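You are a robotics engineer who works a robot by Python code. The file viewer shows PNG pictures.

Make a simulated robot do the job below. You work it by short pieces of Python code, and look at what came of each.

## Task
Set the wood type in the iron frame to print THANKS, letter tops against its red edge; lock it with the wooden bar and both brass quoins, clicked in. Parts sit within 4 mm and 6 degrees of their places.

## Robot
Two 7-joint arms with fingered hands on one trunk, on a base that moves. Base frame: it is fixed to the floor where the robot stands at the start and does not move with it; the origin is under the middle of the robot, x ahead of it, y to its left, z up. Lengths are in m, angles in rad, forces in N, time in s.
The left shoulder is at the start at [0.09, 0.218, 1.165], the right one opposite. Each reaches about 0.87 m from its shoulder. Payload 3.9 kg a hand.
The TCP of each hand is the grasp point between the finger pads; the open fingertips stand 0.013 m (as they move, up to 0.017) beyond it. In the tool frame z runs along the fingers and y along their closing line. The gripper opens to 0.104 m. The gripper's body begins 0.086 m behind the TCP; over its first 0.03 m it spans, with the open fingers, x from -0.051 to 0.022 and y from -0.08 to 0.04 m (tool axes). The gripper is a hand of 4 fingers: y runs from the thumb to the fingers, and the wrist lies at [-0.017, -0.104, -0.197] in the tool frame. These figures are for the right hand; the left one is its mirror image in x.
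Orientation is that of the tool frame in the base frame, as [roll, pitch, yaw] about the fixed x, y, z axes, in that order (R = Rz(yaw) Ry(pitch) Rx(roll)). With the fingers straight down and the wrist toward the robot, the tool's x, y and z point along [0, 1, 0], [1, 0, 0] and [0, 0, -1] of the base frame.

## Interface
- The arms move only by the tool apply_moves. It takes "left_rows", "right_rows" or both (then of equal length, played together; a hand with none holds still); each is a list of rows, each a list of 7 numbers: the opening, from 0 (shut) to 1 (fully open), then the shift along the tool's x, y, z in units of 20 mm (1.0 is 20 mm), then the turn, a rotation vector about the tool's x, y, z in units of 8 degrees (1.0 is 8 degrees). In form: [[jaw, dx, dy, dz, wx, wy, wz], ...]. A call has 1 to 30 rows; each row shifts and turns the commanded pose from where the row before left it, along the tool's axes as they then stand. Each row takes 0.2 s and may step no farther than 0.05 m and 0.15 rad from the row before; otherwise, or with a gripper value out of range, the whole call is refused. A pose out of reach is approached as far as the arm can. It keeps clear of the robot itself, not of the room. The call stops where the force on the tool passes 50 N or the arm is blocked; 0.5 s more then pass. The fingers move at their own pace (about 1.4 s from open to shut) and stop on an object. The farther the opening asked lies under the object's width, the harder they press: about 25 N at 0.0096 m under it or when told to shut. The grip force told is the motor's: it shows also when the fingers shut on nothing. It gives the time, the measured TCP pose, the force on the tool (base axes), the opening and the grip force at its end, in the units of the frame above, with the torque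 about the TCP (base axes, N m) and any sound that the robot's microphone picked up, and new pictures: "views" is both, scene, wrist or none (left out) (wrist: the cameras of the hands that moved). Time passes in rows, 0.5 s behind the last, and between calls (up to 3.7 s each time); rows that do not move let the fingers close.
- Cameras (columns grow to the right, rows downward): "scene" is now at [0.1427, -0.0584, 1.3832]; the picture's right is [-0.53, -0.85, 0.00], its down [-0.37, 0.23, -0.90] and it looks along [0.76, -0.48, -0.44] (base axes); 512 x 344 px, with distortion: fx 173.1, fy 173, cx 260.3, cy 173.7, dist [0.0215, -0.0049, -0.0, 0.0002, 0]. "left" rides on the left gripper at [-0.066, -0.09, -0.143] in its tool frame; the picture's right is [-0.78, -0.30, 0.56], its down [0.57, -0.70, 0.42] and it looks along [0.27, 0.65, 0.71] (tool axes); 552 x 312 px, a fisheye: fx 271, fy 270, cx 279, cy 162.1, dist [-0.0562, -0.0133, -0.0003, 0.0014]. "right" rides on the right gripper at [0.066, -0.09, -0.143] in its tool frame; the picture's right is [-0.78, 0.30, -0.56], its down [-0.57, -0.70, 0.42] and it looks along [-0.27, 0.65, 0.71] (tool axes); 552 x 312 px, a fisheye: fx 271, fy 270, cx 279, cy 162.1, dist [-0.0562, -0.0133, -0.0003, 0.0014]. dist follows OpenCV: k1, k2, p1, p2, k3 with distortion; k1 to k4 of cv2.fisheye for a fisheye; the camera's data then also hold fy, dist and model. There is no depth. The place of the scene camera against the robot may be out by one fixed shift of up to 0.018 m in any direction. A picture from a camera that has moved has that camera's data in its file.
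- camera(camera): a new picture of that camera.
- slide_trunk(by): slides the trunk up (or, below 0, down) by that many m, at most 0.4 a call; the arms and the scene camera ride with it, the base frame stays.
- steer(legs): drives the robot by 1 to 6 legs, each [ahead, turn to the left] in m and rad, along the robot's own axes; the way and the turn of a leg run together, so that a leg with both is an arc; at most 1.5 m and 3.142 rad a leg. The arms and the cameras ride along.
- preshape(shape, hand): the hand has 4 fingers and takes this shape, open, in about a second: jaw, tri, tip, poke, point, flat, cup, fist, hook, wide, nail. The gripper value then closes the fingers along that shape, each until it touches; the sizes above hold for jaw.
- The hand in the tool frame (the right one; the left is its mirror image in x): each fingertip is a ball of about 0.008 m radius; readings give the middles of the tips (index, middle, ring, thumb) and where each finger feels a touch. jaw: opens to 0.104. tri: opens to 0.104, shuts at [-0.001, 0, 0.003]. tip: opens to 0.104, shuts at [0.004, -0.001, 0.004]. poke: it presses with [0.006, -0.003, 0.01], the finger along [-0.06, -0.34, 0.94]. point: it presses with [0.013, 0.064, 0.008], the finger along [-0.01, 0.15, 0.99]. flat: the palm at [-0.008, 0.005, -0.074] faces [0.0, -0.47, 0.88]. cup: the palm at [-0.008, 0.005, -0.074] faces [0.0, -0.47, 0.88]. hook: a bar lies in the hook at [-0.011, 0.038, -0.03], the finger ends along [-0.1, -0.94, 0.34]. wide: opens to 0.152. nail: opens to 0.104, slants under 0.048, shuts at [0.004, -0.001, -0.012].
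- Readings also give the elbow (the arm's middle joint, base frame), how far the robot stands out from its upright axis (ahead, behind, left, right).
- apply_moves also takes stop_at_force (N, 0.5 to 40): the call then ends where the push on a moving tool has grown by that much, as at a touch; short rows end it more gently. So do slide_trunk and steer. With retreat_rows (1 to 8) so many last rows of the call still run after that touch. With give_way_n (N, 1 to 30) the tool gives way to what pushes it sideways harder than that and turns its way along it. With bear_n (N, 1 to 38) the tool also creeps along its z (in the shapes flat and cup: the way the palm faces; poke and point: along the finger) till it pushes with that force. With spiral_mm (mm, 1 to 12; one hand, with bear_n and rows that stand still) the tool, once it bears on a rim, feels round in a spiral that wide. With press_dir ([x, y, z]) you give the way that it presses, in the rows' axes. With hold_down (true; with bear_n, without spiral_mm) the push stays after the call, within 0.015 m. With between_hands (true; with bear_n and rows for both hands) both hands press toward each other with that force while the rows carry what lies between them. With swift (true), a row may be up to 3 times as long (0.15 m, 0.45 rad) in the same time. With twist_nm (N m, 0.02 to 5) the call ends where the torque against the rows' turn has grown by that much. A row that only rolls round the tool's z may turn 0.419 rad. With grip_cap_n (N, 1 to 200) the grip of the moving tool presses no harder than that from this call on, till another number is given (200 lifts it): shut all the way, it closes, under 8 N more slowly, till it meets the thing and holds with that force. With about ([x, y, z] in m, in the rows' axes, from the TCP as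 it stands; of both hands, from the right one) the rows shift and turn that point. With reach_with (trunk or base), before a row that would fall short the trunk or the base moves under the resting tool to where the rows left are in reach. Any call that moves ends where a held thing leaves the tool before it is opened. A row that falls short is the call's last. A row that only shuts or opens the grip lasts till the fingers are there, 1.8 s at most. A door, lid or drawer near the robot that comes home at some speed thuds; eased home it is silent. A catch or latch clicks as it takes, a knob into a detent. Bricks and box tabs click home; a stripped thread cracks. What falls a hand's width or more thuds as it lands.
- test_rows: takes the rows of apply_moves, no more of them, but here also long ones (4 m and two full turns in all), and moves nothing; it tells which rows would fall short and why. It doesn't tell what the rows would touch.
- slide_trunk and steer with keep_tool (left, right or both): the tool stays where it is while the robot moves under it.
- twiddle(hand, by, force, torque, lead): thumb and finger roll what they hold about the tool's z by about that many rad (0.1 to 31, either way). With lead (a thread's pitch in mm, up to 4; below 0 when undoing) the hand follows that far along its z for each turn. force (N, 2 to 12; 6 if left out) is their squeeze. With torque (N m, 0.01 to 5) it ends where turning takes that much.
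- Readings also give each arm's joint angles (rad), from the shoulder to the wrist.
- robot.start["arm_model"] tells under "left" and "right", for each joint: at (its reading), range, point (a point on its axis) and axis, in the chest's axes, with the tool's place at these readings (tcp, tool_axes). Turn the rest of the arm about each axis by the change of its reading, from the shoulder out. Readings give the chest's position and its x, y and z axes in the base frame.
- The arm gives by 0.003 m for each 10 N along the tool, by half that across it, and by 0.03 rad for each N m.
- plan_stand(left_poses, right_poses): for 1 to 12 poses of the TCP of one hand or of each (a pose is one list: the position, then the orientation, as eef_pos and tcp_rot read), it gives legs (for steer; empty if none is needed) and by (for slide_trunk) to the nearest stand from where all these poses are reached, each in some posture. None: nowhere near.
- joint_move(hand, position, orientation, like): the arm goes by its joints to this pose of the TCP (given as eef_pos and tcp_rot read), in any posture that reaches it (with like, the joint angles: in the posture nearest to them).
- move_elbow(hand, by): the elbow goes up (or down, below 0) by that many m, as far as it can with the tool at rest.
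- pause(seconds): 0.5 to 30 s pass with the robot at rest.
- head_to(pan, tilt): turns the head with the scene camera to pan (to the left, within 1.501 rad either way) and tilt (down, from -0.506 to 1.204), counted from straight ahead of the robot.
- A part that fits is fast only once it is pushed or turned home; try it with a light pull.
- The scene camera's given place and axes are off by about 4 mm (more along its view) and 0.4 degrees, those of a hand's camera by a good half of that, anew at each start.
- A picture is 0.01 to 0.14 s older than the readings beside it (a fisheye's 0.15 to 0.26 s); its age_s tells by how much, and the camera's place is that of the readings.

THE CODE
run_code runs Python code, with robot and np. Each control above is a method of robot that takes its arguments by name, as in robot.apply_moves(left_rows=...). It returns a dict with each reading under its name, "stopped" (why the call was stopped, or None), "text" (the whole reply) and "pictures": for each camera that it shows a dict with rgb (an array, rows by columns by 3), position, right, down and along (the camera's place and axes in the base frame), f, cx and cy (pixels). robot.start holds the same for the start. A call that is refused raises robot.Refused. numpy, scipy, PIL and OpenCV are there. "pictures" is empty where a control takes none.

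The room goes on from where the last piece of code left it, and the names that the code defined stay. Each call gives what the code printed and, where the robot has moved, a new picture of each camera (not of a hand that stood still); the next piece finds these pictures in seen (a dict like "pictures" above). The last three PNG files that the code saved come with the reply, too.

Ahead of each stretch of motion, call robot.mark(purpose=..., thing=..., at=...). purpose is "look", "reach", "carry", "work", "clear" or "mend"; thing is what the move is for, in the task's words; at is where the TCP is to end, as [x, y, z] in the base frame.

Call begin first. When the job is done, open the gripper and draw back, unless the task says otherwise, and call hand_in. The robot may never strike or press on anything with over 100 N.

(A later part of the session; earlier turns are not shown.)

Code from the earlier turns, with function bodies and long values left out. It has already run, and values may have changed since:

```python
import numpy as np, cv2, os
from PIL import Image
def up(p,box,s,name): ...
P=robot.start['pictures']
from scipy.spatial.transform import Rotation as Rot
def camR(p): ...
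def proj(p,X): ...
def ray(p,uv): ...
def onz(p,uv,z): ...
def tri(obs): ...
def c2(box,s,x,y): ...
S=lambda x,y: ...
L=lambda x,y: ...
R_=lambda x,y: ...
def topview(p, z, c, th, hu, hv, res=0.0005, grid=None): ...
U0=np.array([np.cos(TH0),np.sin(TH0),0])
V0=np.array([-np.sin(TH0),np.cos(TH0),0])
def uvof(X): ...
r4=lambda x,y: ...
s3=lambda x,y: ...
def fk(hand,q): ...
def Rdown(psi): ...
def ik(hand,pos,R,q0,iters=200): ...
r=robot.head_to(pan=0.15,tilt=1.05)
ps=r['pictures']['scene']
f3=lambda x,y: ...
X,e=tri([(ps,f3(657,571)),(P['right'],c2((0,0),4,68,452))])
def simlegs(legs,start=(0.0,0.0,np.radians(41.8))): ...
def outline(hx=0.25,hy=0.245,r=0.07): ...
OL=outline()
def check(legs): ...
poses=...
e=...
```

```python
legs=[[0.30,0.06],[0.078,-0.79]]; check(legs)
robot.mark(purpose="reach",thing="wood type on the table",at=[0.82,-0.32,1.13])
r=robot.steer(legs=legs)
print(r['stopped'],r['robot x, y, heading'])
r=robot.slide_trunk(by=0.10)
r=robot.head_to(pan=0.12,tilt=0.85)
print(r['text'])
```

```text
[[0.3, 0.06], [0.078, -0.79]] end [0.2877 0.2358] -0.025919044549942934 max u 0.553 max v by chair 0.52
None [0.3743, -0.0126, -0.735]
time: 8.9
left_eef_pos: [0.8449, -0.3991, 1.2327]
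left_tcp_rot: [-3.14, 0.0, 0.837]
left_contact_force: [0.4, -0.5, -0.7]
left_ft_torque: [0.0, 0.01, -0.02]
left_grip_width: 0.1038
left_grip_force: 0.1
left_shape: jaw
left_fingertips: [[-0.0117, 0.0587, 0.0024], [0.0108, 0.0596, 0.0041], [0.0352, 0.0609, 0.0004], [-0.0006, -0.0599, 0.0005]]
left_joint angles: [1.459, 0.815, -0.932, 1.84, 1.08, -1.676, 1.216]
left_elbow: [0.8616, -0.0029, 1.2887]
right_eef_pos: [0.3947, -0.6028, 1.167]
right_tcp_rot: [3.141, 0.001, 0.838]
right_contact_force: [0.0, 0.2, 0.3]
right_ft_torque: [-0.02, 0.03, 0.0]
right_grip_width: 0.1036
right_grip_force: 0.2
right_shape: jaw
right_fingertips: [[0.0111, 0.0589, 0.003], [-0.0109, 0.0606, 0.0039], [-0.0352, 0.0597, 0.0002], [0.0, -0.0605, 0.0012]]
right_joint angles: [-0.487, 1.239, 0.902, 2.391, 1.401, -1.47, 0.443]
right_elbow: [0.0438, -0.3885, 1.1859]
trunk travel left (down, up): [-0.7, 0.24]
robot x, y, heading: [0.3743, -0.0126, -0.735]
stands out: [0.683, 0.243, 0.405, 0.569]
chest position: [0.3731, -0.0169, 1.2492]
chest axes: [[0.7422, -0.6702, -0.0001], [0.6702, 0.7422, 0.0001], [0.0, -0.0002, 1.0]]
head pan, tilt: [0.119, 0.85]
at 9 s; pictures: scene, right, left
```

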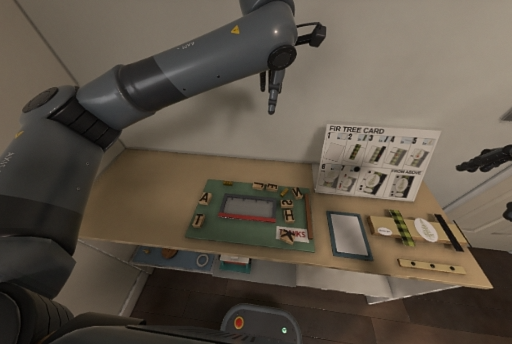

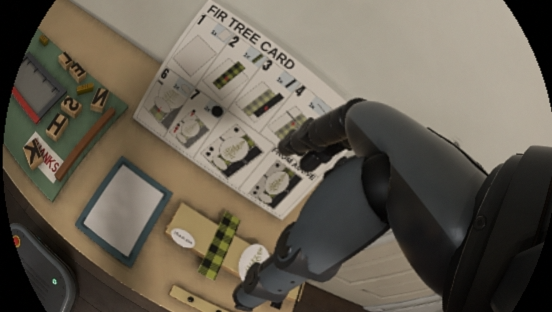

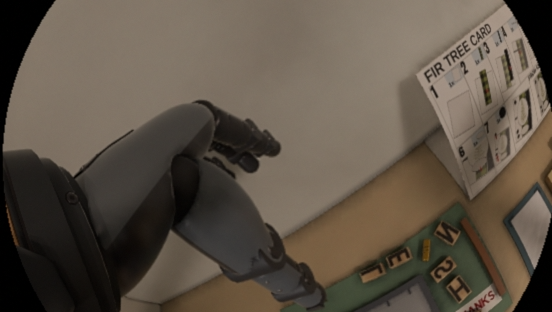

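```python
B2T=np.stack([U0,V0,[0,0,1]])   # base -> table (u,v,z)
def T_(X): return np.asarray(X)@B2T.T
def B_(X): return np.asarray(X)@B2T
def tcam(p):
    q=dict(p)
    for k in ('position','right','down','along'): q[k]=T_(p[k])
    return q
ST={'r':r}
def pose(hand='left',r=None):
    r=r or ST['r']
    return T_(r[hand+'_eef_pos']), B2T@Rot.from_euler('xyz',r[hand+'_tcp_rot']).as_matrix()
def psi_of(R): return np.degrees(np.arctan2(R[1,1],R[0,1]))
def RT(psi,tilt=0,roll=0):
    # tilt about tool x, roll about tool y (degrees)
    return Rdown(np.radians(psi))@Rot.from_euler('xy',[tilt,roll],degrees=True).as_matrix()
CMD={'p':pose()[0],'psi':psi_of(pose()[1]),'tilt':0.0,'jaw':1.0,'R':pose()[1]}
def report(r,hand='left'):
    ST['r']=r; p,R=pose(hand)
    print(f"t={r['time']} stop={r['stopped']} p={p} psi={psi_of(R):.2f} z_ax={R[:,2]} F={T_(r[hand+'_contact_force']).round(1)} Tq={T_(r[hand+'_ft_torque']).round(2)} w={r[hand+'_grip_width']} gf={r[hand+'_grip_force']}")
    known=('time','left_eef','left_tcp','left_contact','left_ft','left_grip','left_shape','left_joint','left_elbow','right_','trunk','robot x','stands','chest','head')
    for l in r['text'].split('\n'):
        if not l.startswith(known): print('   ',l)
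def plan(wps,vmax=0.035,wmax=0.135,blend=0.02,ease=True,n=None):
    # wps: list of (u,v,z,psi,jaw[,tilt]); rounded corners, eased speed
    W=[np.r_[CMD['p'],CMD['psi'],CMD['jaw'],CMD['tilt']]]+[np.array(list(w)+[0]*(6-len(w)),float) for w in wps]
    W=np.array(W)
    def ln(a,b): return max(np.linalg.norm(b[:3]-a[:3])/vmax,np.radians(np.hypot(b[3]-a[3],b[5]-a[5]))/wmax,1e-6)
    pts=[W[0]]
    for i in range(1,len(W)-1):
        a,b,c=W[i-1],W[i],W[i+1]
        f1=min(0.45,blend/max(np.linalg.norm(b[:3]-a[:3]),1e-6)); f2=min(0.45,blend/max(np.linalg.norm(c[:3]-b[:3]),1e-6))
        p0=b+(a-b)*f1; p2=b+(c-b)*f2
        for t in np.linspace(0,1,12): pts.append((1-t)**2*p0+2*t*(1-t)*b+t*t*p2)
    pts.append(W[-1]); pts=np.array(pts)
    s=np.r_[0,np.cumsum([ln(pts[i],pts[i+1]) for i in range(len(pts)-1)])]; Ltot=s[-1]
    if n is None: n=int(np.ceil(Ltot+(2 if ease else 0)))
    n=max(n,1)
    w=np.ones(n)
    if ease and n>=4: w[0]=w[-1]=0.33; w[1]=w[-2]=0.67
    ss=np.cumsum(w)/w.sum()*Ltot
    return np.stack([np.interp(ss,s,pts[:,k]) for k in range(6)],1)
def torows(traj):
    rows=[];p=CMD['p'].copy();R=CMD['R'].copy()
    for w in traj:
        Rn=RT(w[3],w[5]); d=R.T@(w[:3]-p)/0.02; a=Rot.from_matrix(R.T@Rn).as_rotvec()/np.radians(8)
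        rows.append([float(np.clip(w[4],0,1))]+d.tolist()+a.tolist()); p=w[:3];R=Rn
    return rows
def sync():
    p,R=pose(); ps_=psi_of(R); ps_+=360*np.round((CMD['psi']-ps_)/360)
    CMD.update(p=p,R=R,psi=ps_)
LOG=[]
def go(wps,test=False,vmax=0.035,wmax=0.135,blend=0.02,ease=True,n=None,**kw):
    traj=plan(wps,vmax,wmax,blend,ease,n)
    if test:
        rows=torows(traj[::2] if len(traj)>30 else traj); t=robot.test_rows(left_rows=rows); print(len(traj),'rows;',t['text']); return t
    while len(traj):
        part,traj=traj[:30],traj[30:]
        r=robot.apply_moves(left_rows=torows(part),**kw); w=part[-1]
        CMD.update(p=w[:3].copy(),psi=w[3],jaw=w[4],tilt=w[5],R=RT(w[3],w[5]))
        report(r)
        if r['stopped']: sync(); break
    return r
def mark(purpose,thing,p): robot.mark(purpose=purpose,thing=thing,at=[float(x) for x in B_(np.array(p[:3],float))])
PICS={}
def snap(name,cam='left',n=4):
    ps_=[robot.camera(camera=cam)['pictures'][cam] for i in range(n)]
    p=tcam(ps_[-1]); p['rgb']=np.clip(np.mean([x['rgb'].astype(float) for x in ps_],0)+.5,0,255).astype(np.uint8)
    p['tool']=pose(); p['tips']=np.array(ST['r']['left_fingertips']); PICS[name]=p; return p
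snap('s0','scene'); snap('r0','right'); snap('l0','left')
mark('reach','wood type T',(0.7145,0.5295,0.87))
r=robot.preshape(shape='tri',hand='left'); report(r)
go([(0.75,0.44,0.92,0,0.70)],test=True)
r=go([(0.75,0.44,0.92,0,0.70)])
p=snap('a1'); up(p,(0,0,552,312),3,'l.png')
print(r['left_joint angles'],r['chest position'])
```

```text
t=9.8 stop=None p=[0.8949 0.2688 1.2327] psi=-0.04 z_ax=[-0.0006  0.     -1.    ] F=[ 0.1  0.1 -0.8] Tq=[-0.01  0.02  0.02] w=0.1039 gf=0.1
    left_fingertips: [[-0.0117, 0.0587, 0.0024], [0.0108, 0.0596, 0.0041], [0.0299, -0.008, -0.0481], [-0.0006, -0.0599, 0.0005]]
13 rows; every row is in reach
left fingertips at the last pose, as now bent (base frame): [[0.888, -0.223, 0.918], [0.904, -0.206, 0.917], [0.866, -0.146, 0.968], [0.808, -0.134, 0.919]]
t=12.9 stop=None p=[0.7485 0.4396 0.9215] psi=-0.10 z_ax=[-0.0006  0.     -1.    ] F=[0.6 0.3 0.6] Tq=[0.   0.01 0.  ] w=0.0742 gf=3.4
    left_fingertips: [[-0.0109, 0.0446, 0.0033], [0.0114, 0.0428, 0.0037], [0.0301, -0.0076, -0.0555], [0.0, -0.0435, 0.0025]]
    left joints allow a turn about the tool's z of: [0.873, -1.571]
[0.517, 1.438, -1.124, 2.423, 0.333, -1.075, 1.47] [0.3732, -0.0167, 1.2456]
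at 13 s; pictures: scene, left, l.png
```

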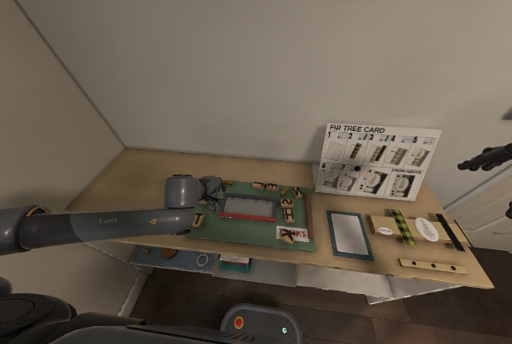

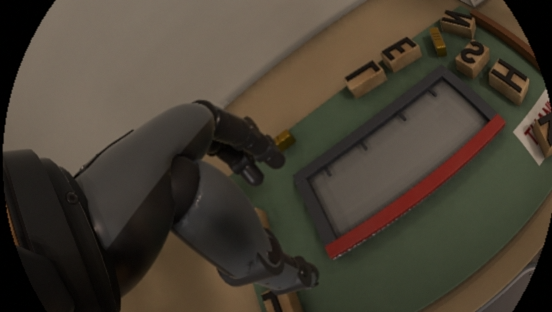

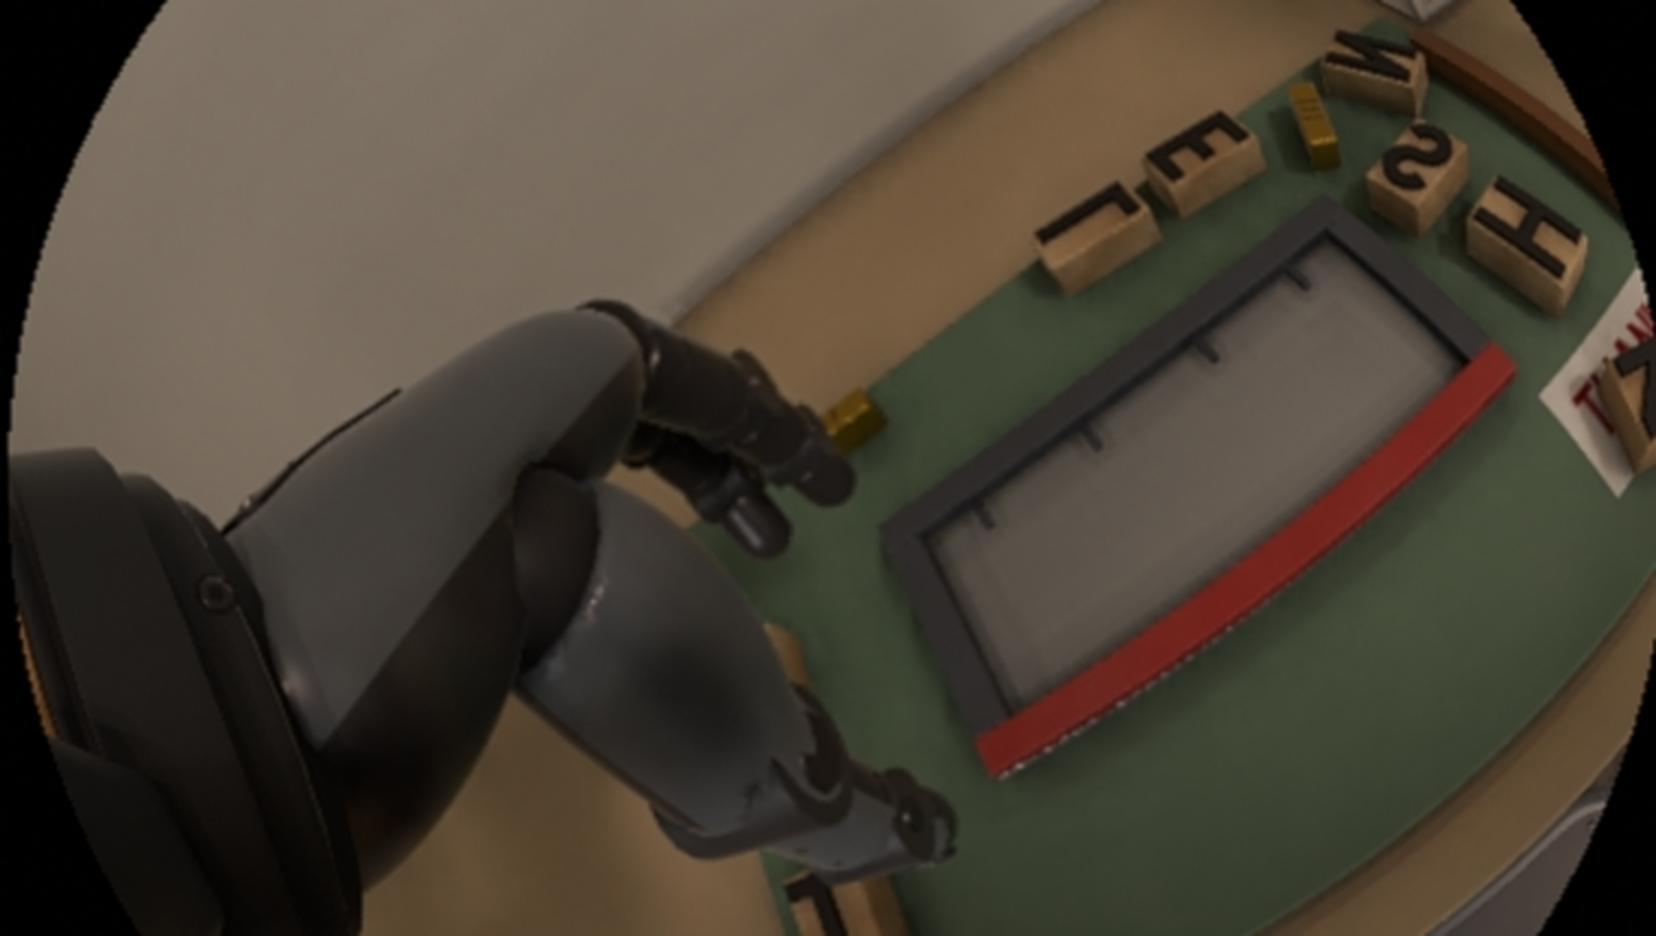

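```python
r=go([(0.7145,0.5295,0.868,0,0.66)],vmax=0.03)
p=snap('a2'); up(p,(0,0,552,312),3,'l.png')
print(r['left_joint angles'],r['chest position'])
```

```text
t=14.6 stop=None p=[0.715  0.5313 0.8687] psi=-0.04 z_ax=[-0.0006  0.001  -1.    ] F=[ 0.6 -0.3 -0.3] Tq=[-0.01  0.01 -0.01] w=0.072 gf=0.0
    left_fingertips: [[-0.0119, 0.0425, 0.0039], [0.0105, 0.0413, 0.0044], [0.0294, -0.0071, -0.0539], [-0.0003, -0.0427, 0.003]]
    left joints allow a turn about the tool's z of: [0.524, -1.745]
[0.251, 1.67, -1.108, 2.33, 0.087, -0.707, 1.611] [0.3732, -0.0169, 1.2456]
at 15 s; pictures: scene, left, l.png
```

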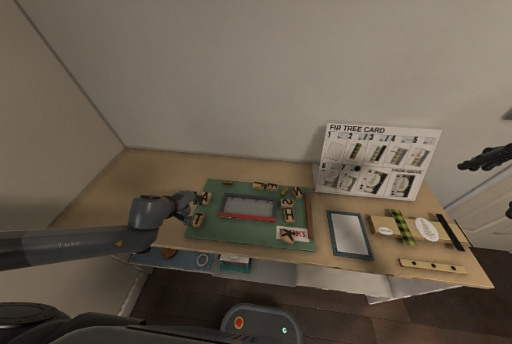

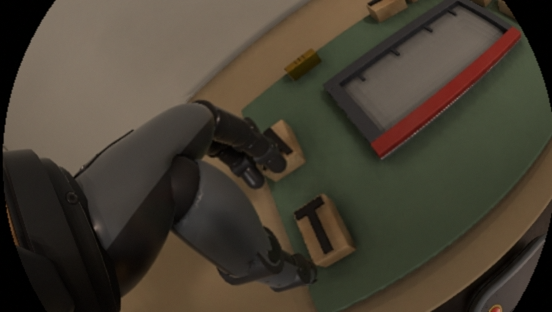

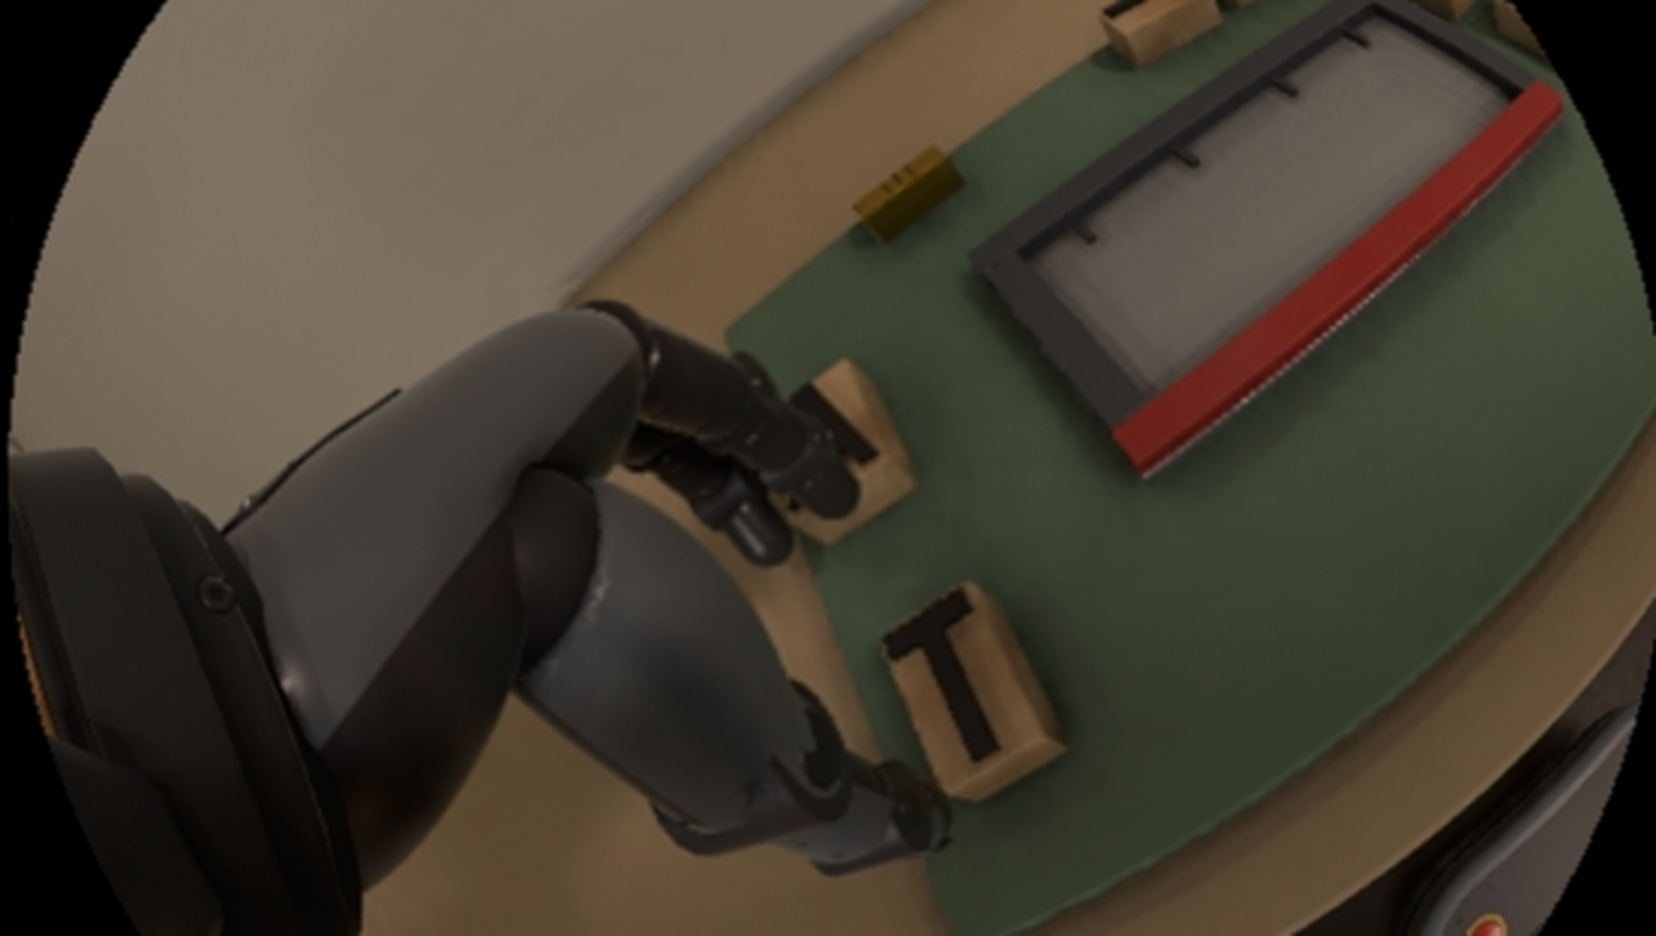

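```python
def enh(rgb,g=0.65,gain=1.25): return np.clip(255*(rgb.astype(float)/255)**g*gain,0,255).astype(np.uint8)
def zoom(p,box,s,name=None,segs=None,pts=None,g=0.65,gain=1.2):
    im=Image.fromarray(enh(p['rgb'],g,gain)).crop(box); im=np.array(im.resize((im.width*s,im.height*s),Image.BICUBIC))
    f=lambda q:((q-np.array(box[:2])+.5)*s-.5)
    for a,b in (segs or []):
        q=f(proj(p,np.linspace(a,b,12))); cv2.polylines(im,[np.round(q*16).astype(np.int32)],False,(0,255,255),1,cv2.LINE_AA,4)
    for a in (pts if pts is not None else []):
        q=f(proj(p,a))[0]; cv2.circle(im,tuple(np.round(q*16).astype(int)),48,(255,0,255),1,cv2.LINE_AA,4)
    if name: Image.fromarray(im).save(name)
    return im
zoom(PICS['a1'],(285,55,515,270),6,'z1.png')
zoom(PICS['a2'],(275,0,530,170),6,'z2.png')
zoom(PICS['a2'],(225,110,375,300),6,'z3.png')
```

```text
at 15 s; pictures: z1.png, z2.png, z3.png
```

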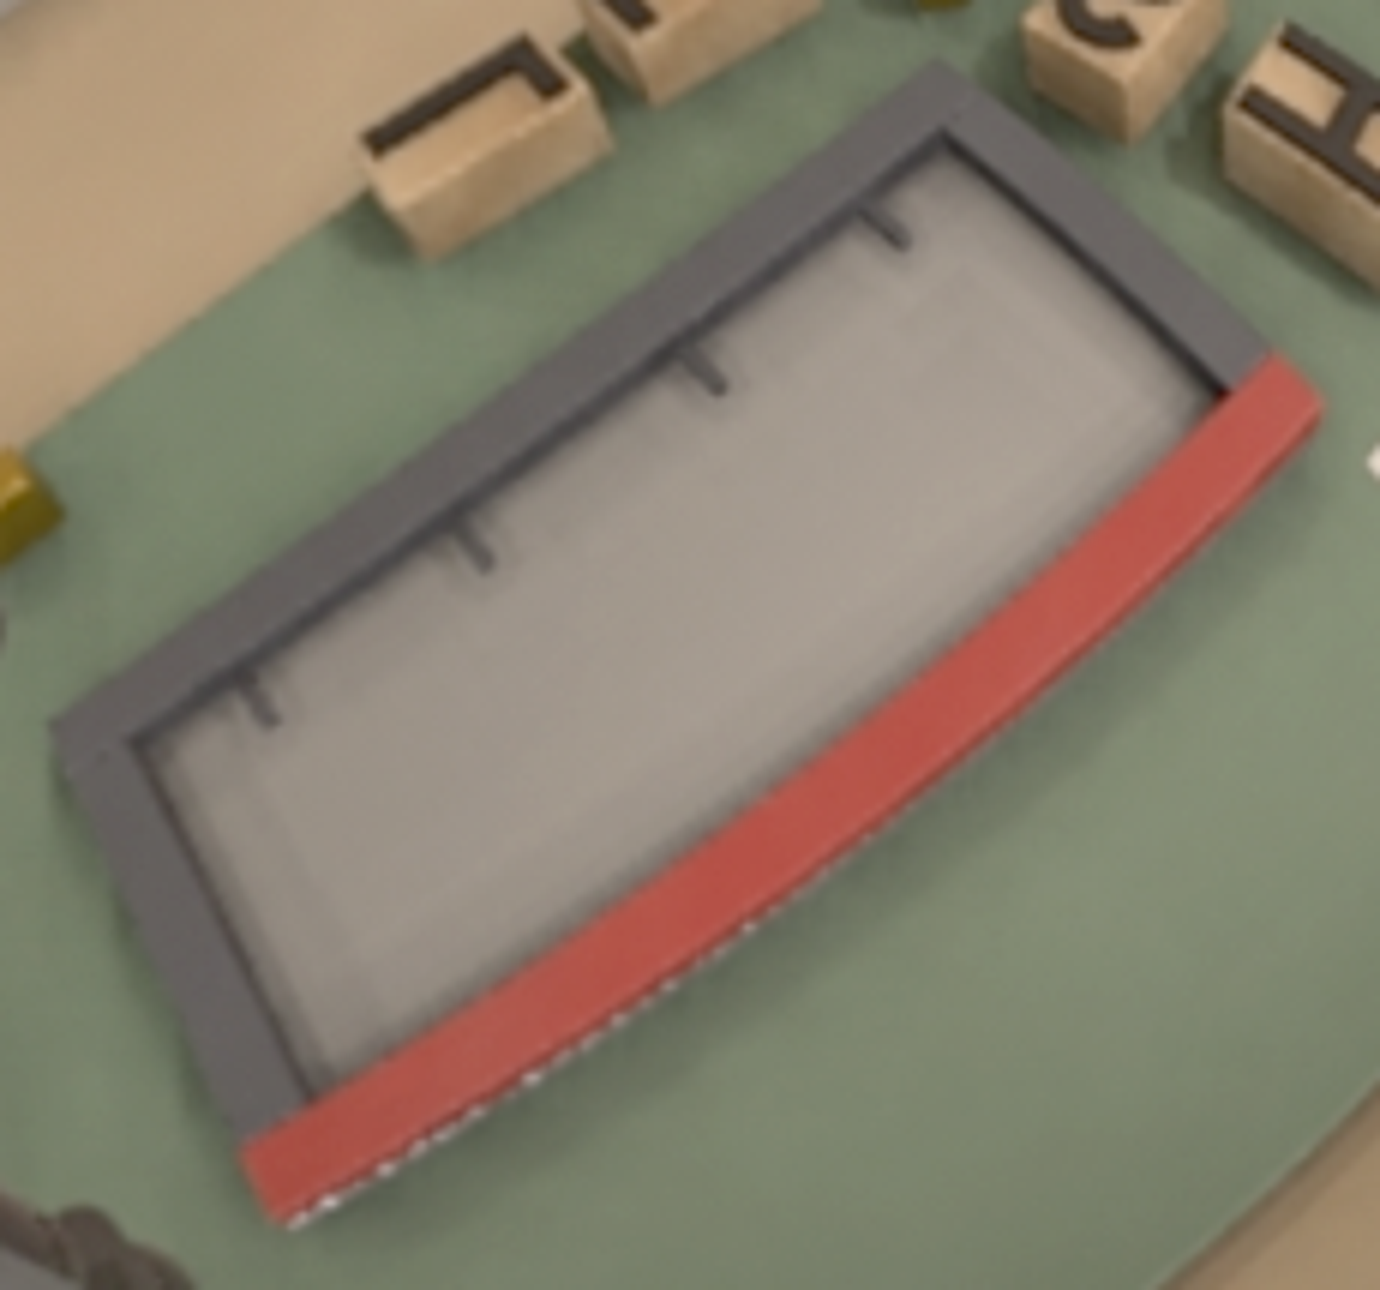

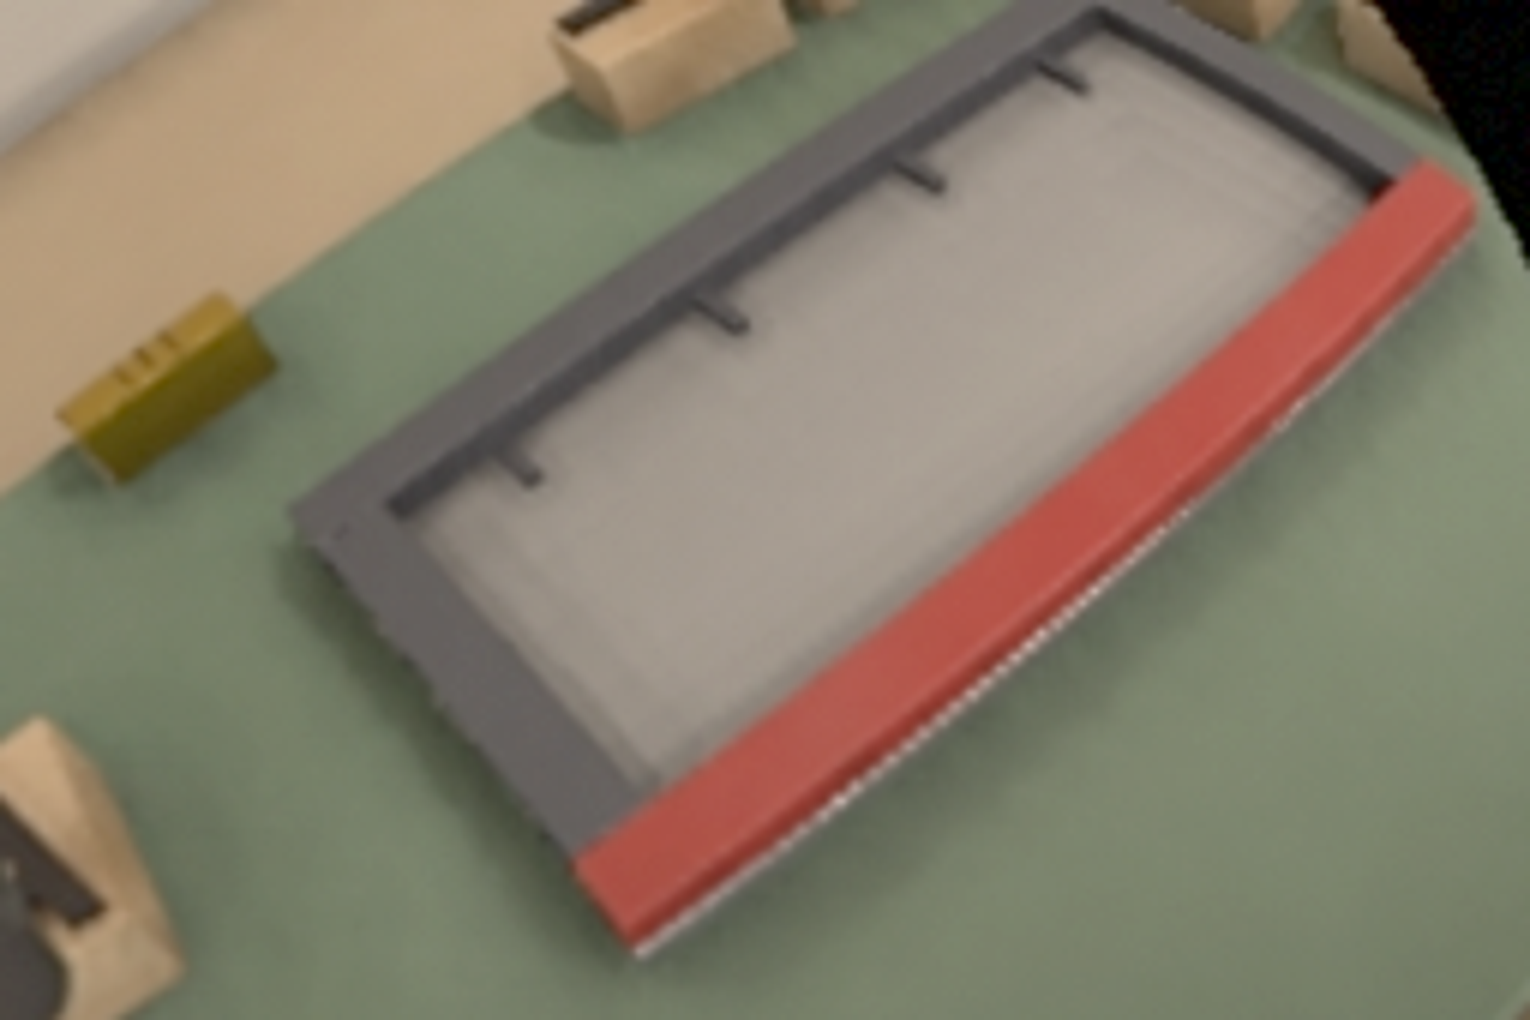

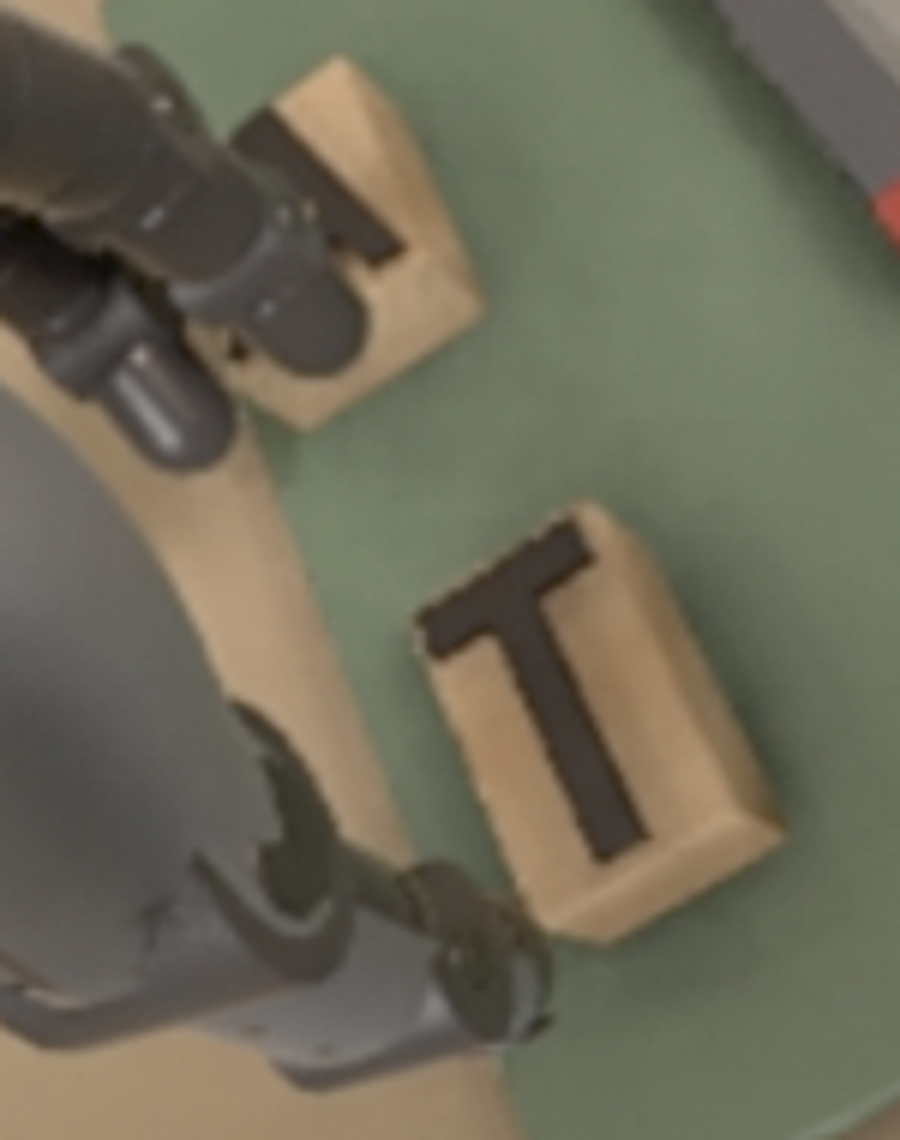

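```python
for k in ('left','right','scene'): PICS['st_'+k]=tcam(P[k])
A1=lambda x,y:(PICS['a1'],c2((285,55),6,x,y))
A2=lambda x,y:(PICS['a2'],c2((275,0),6,x,y))
A3=lambda x,y:(PICS['a2'],c2((225,110),6,x,y))
for n,o in dict(redinL=[A1(241,1152),A2(574,866)],redinR=[A1(1275,350),A2(1426,160)],redoutL=[A1(278,1214),A2(626,926)],redoutR=[A1(1324,400),A2(1476,198)],
  FLo=[A1(48,726),A2(289,512)],FLi=[A1(130,740),A2(385,504)],FRi=[A1(944,127),A2(1098,8)],NRi=[A1(1233,388),A2(1392,180)],NLi=[A1(308,1102),A2(641,800)],
  rib1=[A1(274,722),A2(533,481)],rib2=[A1(488,569),A2(742,327)],rib3=[A1(720,390),A2(940,186)],rib4=[A1(904,245),A2(1084,88)],
  Lbot=[A1(428,262),A2(627,135)],Lbot2=[A1(614,147),A2(797,42)],Ltop=[A1(357,157),A2(549,42)],q1b=[A1(65,512),A2(280,365)],q1t=[A1(12,450),A2(220,291)],Sbot=[A1(1128,143),A2(1262,40)]).items():
    print(n,*tri(o))
for z in (0.805,0.807):
  print('Tbot',onz(PICS['a2'],[A3(790,835)[1],A3(603,946)[1]],z),'Abot',onz(PICS['a2'],[A3(486,312)[1],A3(305,433)[1]],z))
for z in (0.828,0.831):
  print('Ttop',onz(PICS['a2'],[A3(413,628)[1],A3(590,497)[1],A3(738,812)[1],A3(540,928)[1]],z))
p=PICS['a2']; tp,tR=p['tool']
zoom(p,(225,110,375,300),6,'z3.png',pts=[tp+tR@t for t in p['tips']])
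zoom(PICS['a1'],(420,0,552,170),8,'z1.png')
```

```text
redinL [0.7501 0.4549 0.8249] [array([0.1, 0.1]), array([-0.2, -0.1])]
redinR [0.7545 0.2219 0.8209] [array([0., 0.]), array([-0., -0.])]
redoutL [0.7376 0.4539 0.824 ] [array([-0.1, -0. ]), array([0.1, 0. ])]
redoutR [0.7414 0.2207 0.8196] [array([-0.1, -0.1]), array([0.1, 0.1])]
FLo [0.8468 0.4554 0.8245] [array([0.4, 0.1]), array([-0.4, -0.1])]
FLi [0.8323 0.4415 0.8253] [array([0.3, 0.1]), array([-0.3, -0.1])]
FRi [0.8382 0.2364 0.8205] [array([0.1, 0. ]), array([-0.1, -0. ])]
NRi [0.7561 0.2352 0.8203] [array([-0.6, -0.3]), array([0.5, 0.3])]
NLi [0.7522 0.4413 0.8245] [array([-0.2, -0.1]), array([0.3, 0.1])]
rib1 [0.8231 0.4177 0.8172] [array([-0.2, -0.1]), array([0.2, 0.1])]
rib2 [0.8215 0.3687 0.8197] [array([-0., -0.]), array([0., 0.])]
rib3 [0.8235 0.3126 0.8182] [array([0.1, 0. ]), array([-0.1, -0. ])]
rib4 [0.8244 0.2626 0.8172] [array([0.2, 0.1]), array([-0.2, -0.1])]
Lbot [0.9007 0.3384 0.81  ] [array([0., 0.]), array([-0., -0.])]
Lbot2 [0.8931 0.2893 0.8123] [array([0.3, 0.1]), array([-0.3, -0.1])]
Ltop [0.9211 0.3368 0.8284] [array([-0., -0.]), array([0., 0.])]
q1b [0.9025 0.4354 0.8119] [array([0.5, 0.2]), array([-0.5, -0.2])]
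q1t [0.9096 0.4354 0.8305] [array([0., 0.]), array([-0.1, -0. ])]
Sbot [0.8142 0.2012 0.8096] [array([0.2, 0.1]), array([-0.2, -0.1])]
Tbot [[0.6871 0.5102 0.805 ]
 [0.6865 0.5406 0.805 ]] Abot [[0.7912 0.5156 0.805 ]
 [0.7926 0.5539 0.805 ]]
Tbot [[0.6865 0.5098 0.807 ]
 [0.6859 0.5399 0.807 ]] Abot [[0.7895 0.5151 0.807 ]
 [0.791  0.5531 0.807 ]]
Ttop [[0.734  0.5396 0.828 ]
 [0.7359 0.5088 0.828 ]
 [0.6862 0.5097 0.828 ]
 [0.6858 0.539  0.828 ]]
Ttop [[0.7322 0.5384 0.831 ]
 [0.7341 0.5081 0.831 ]
 [0.6852 0.509  0.831 ]
 [0.6848 0.5378 0.831 ]]
at 15 s; pictures: z3.png, z1.png
```

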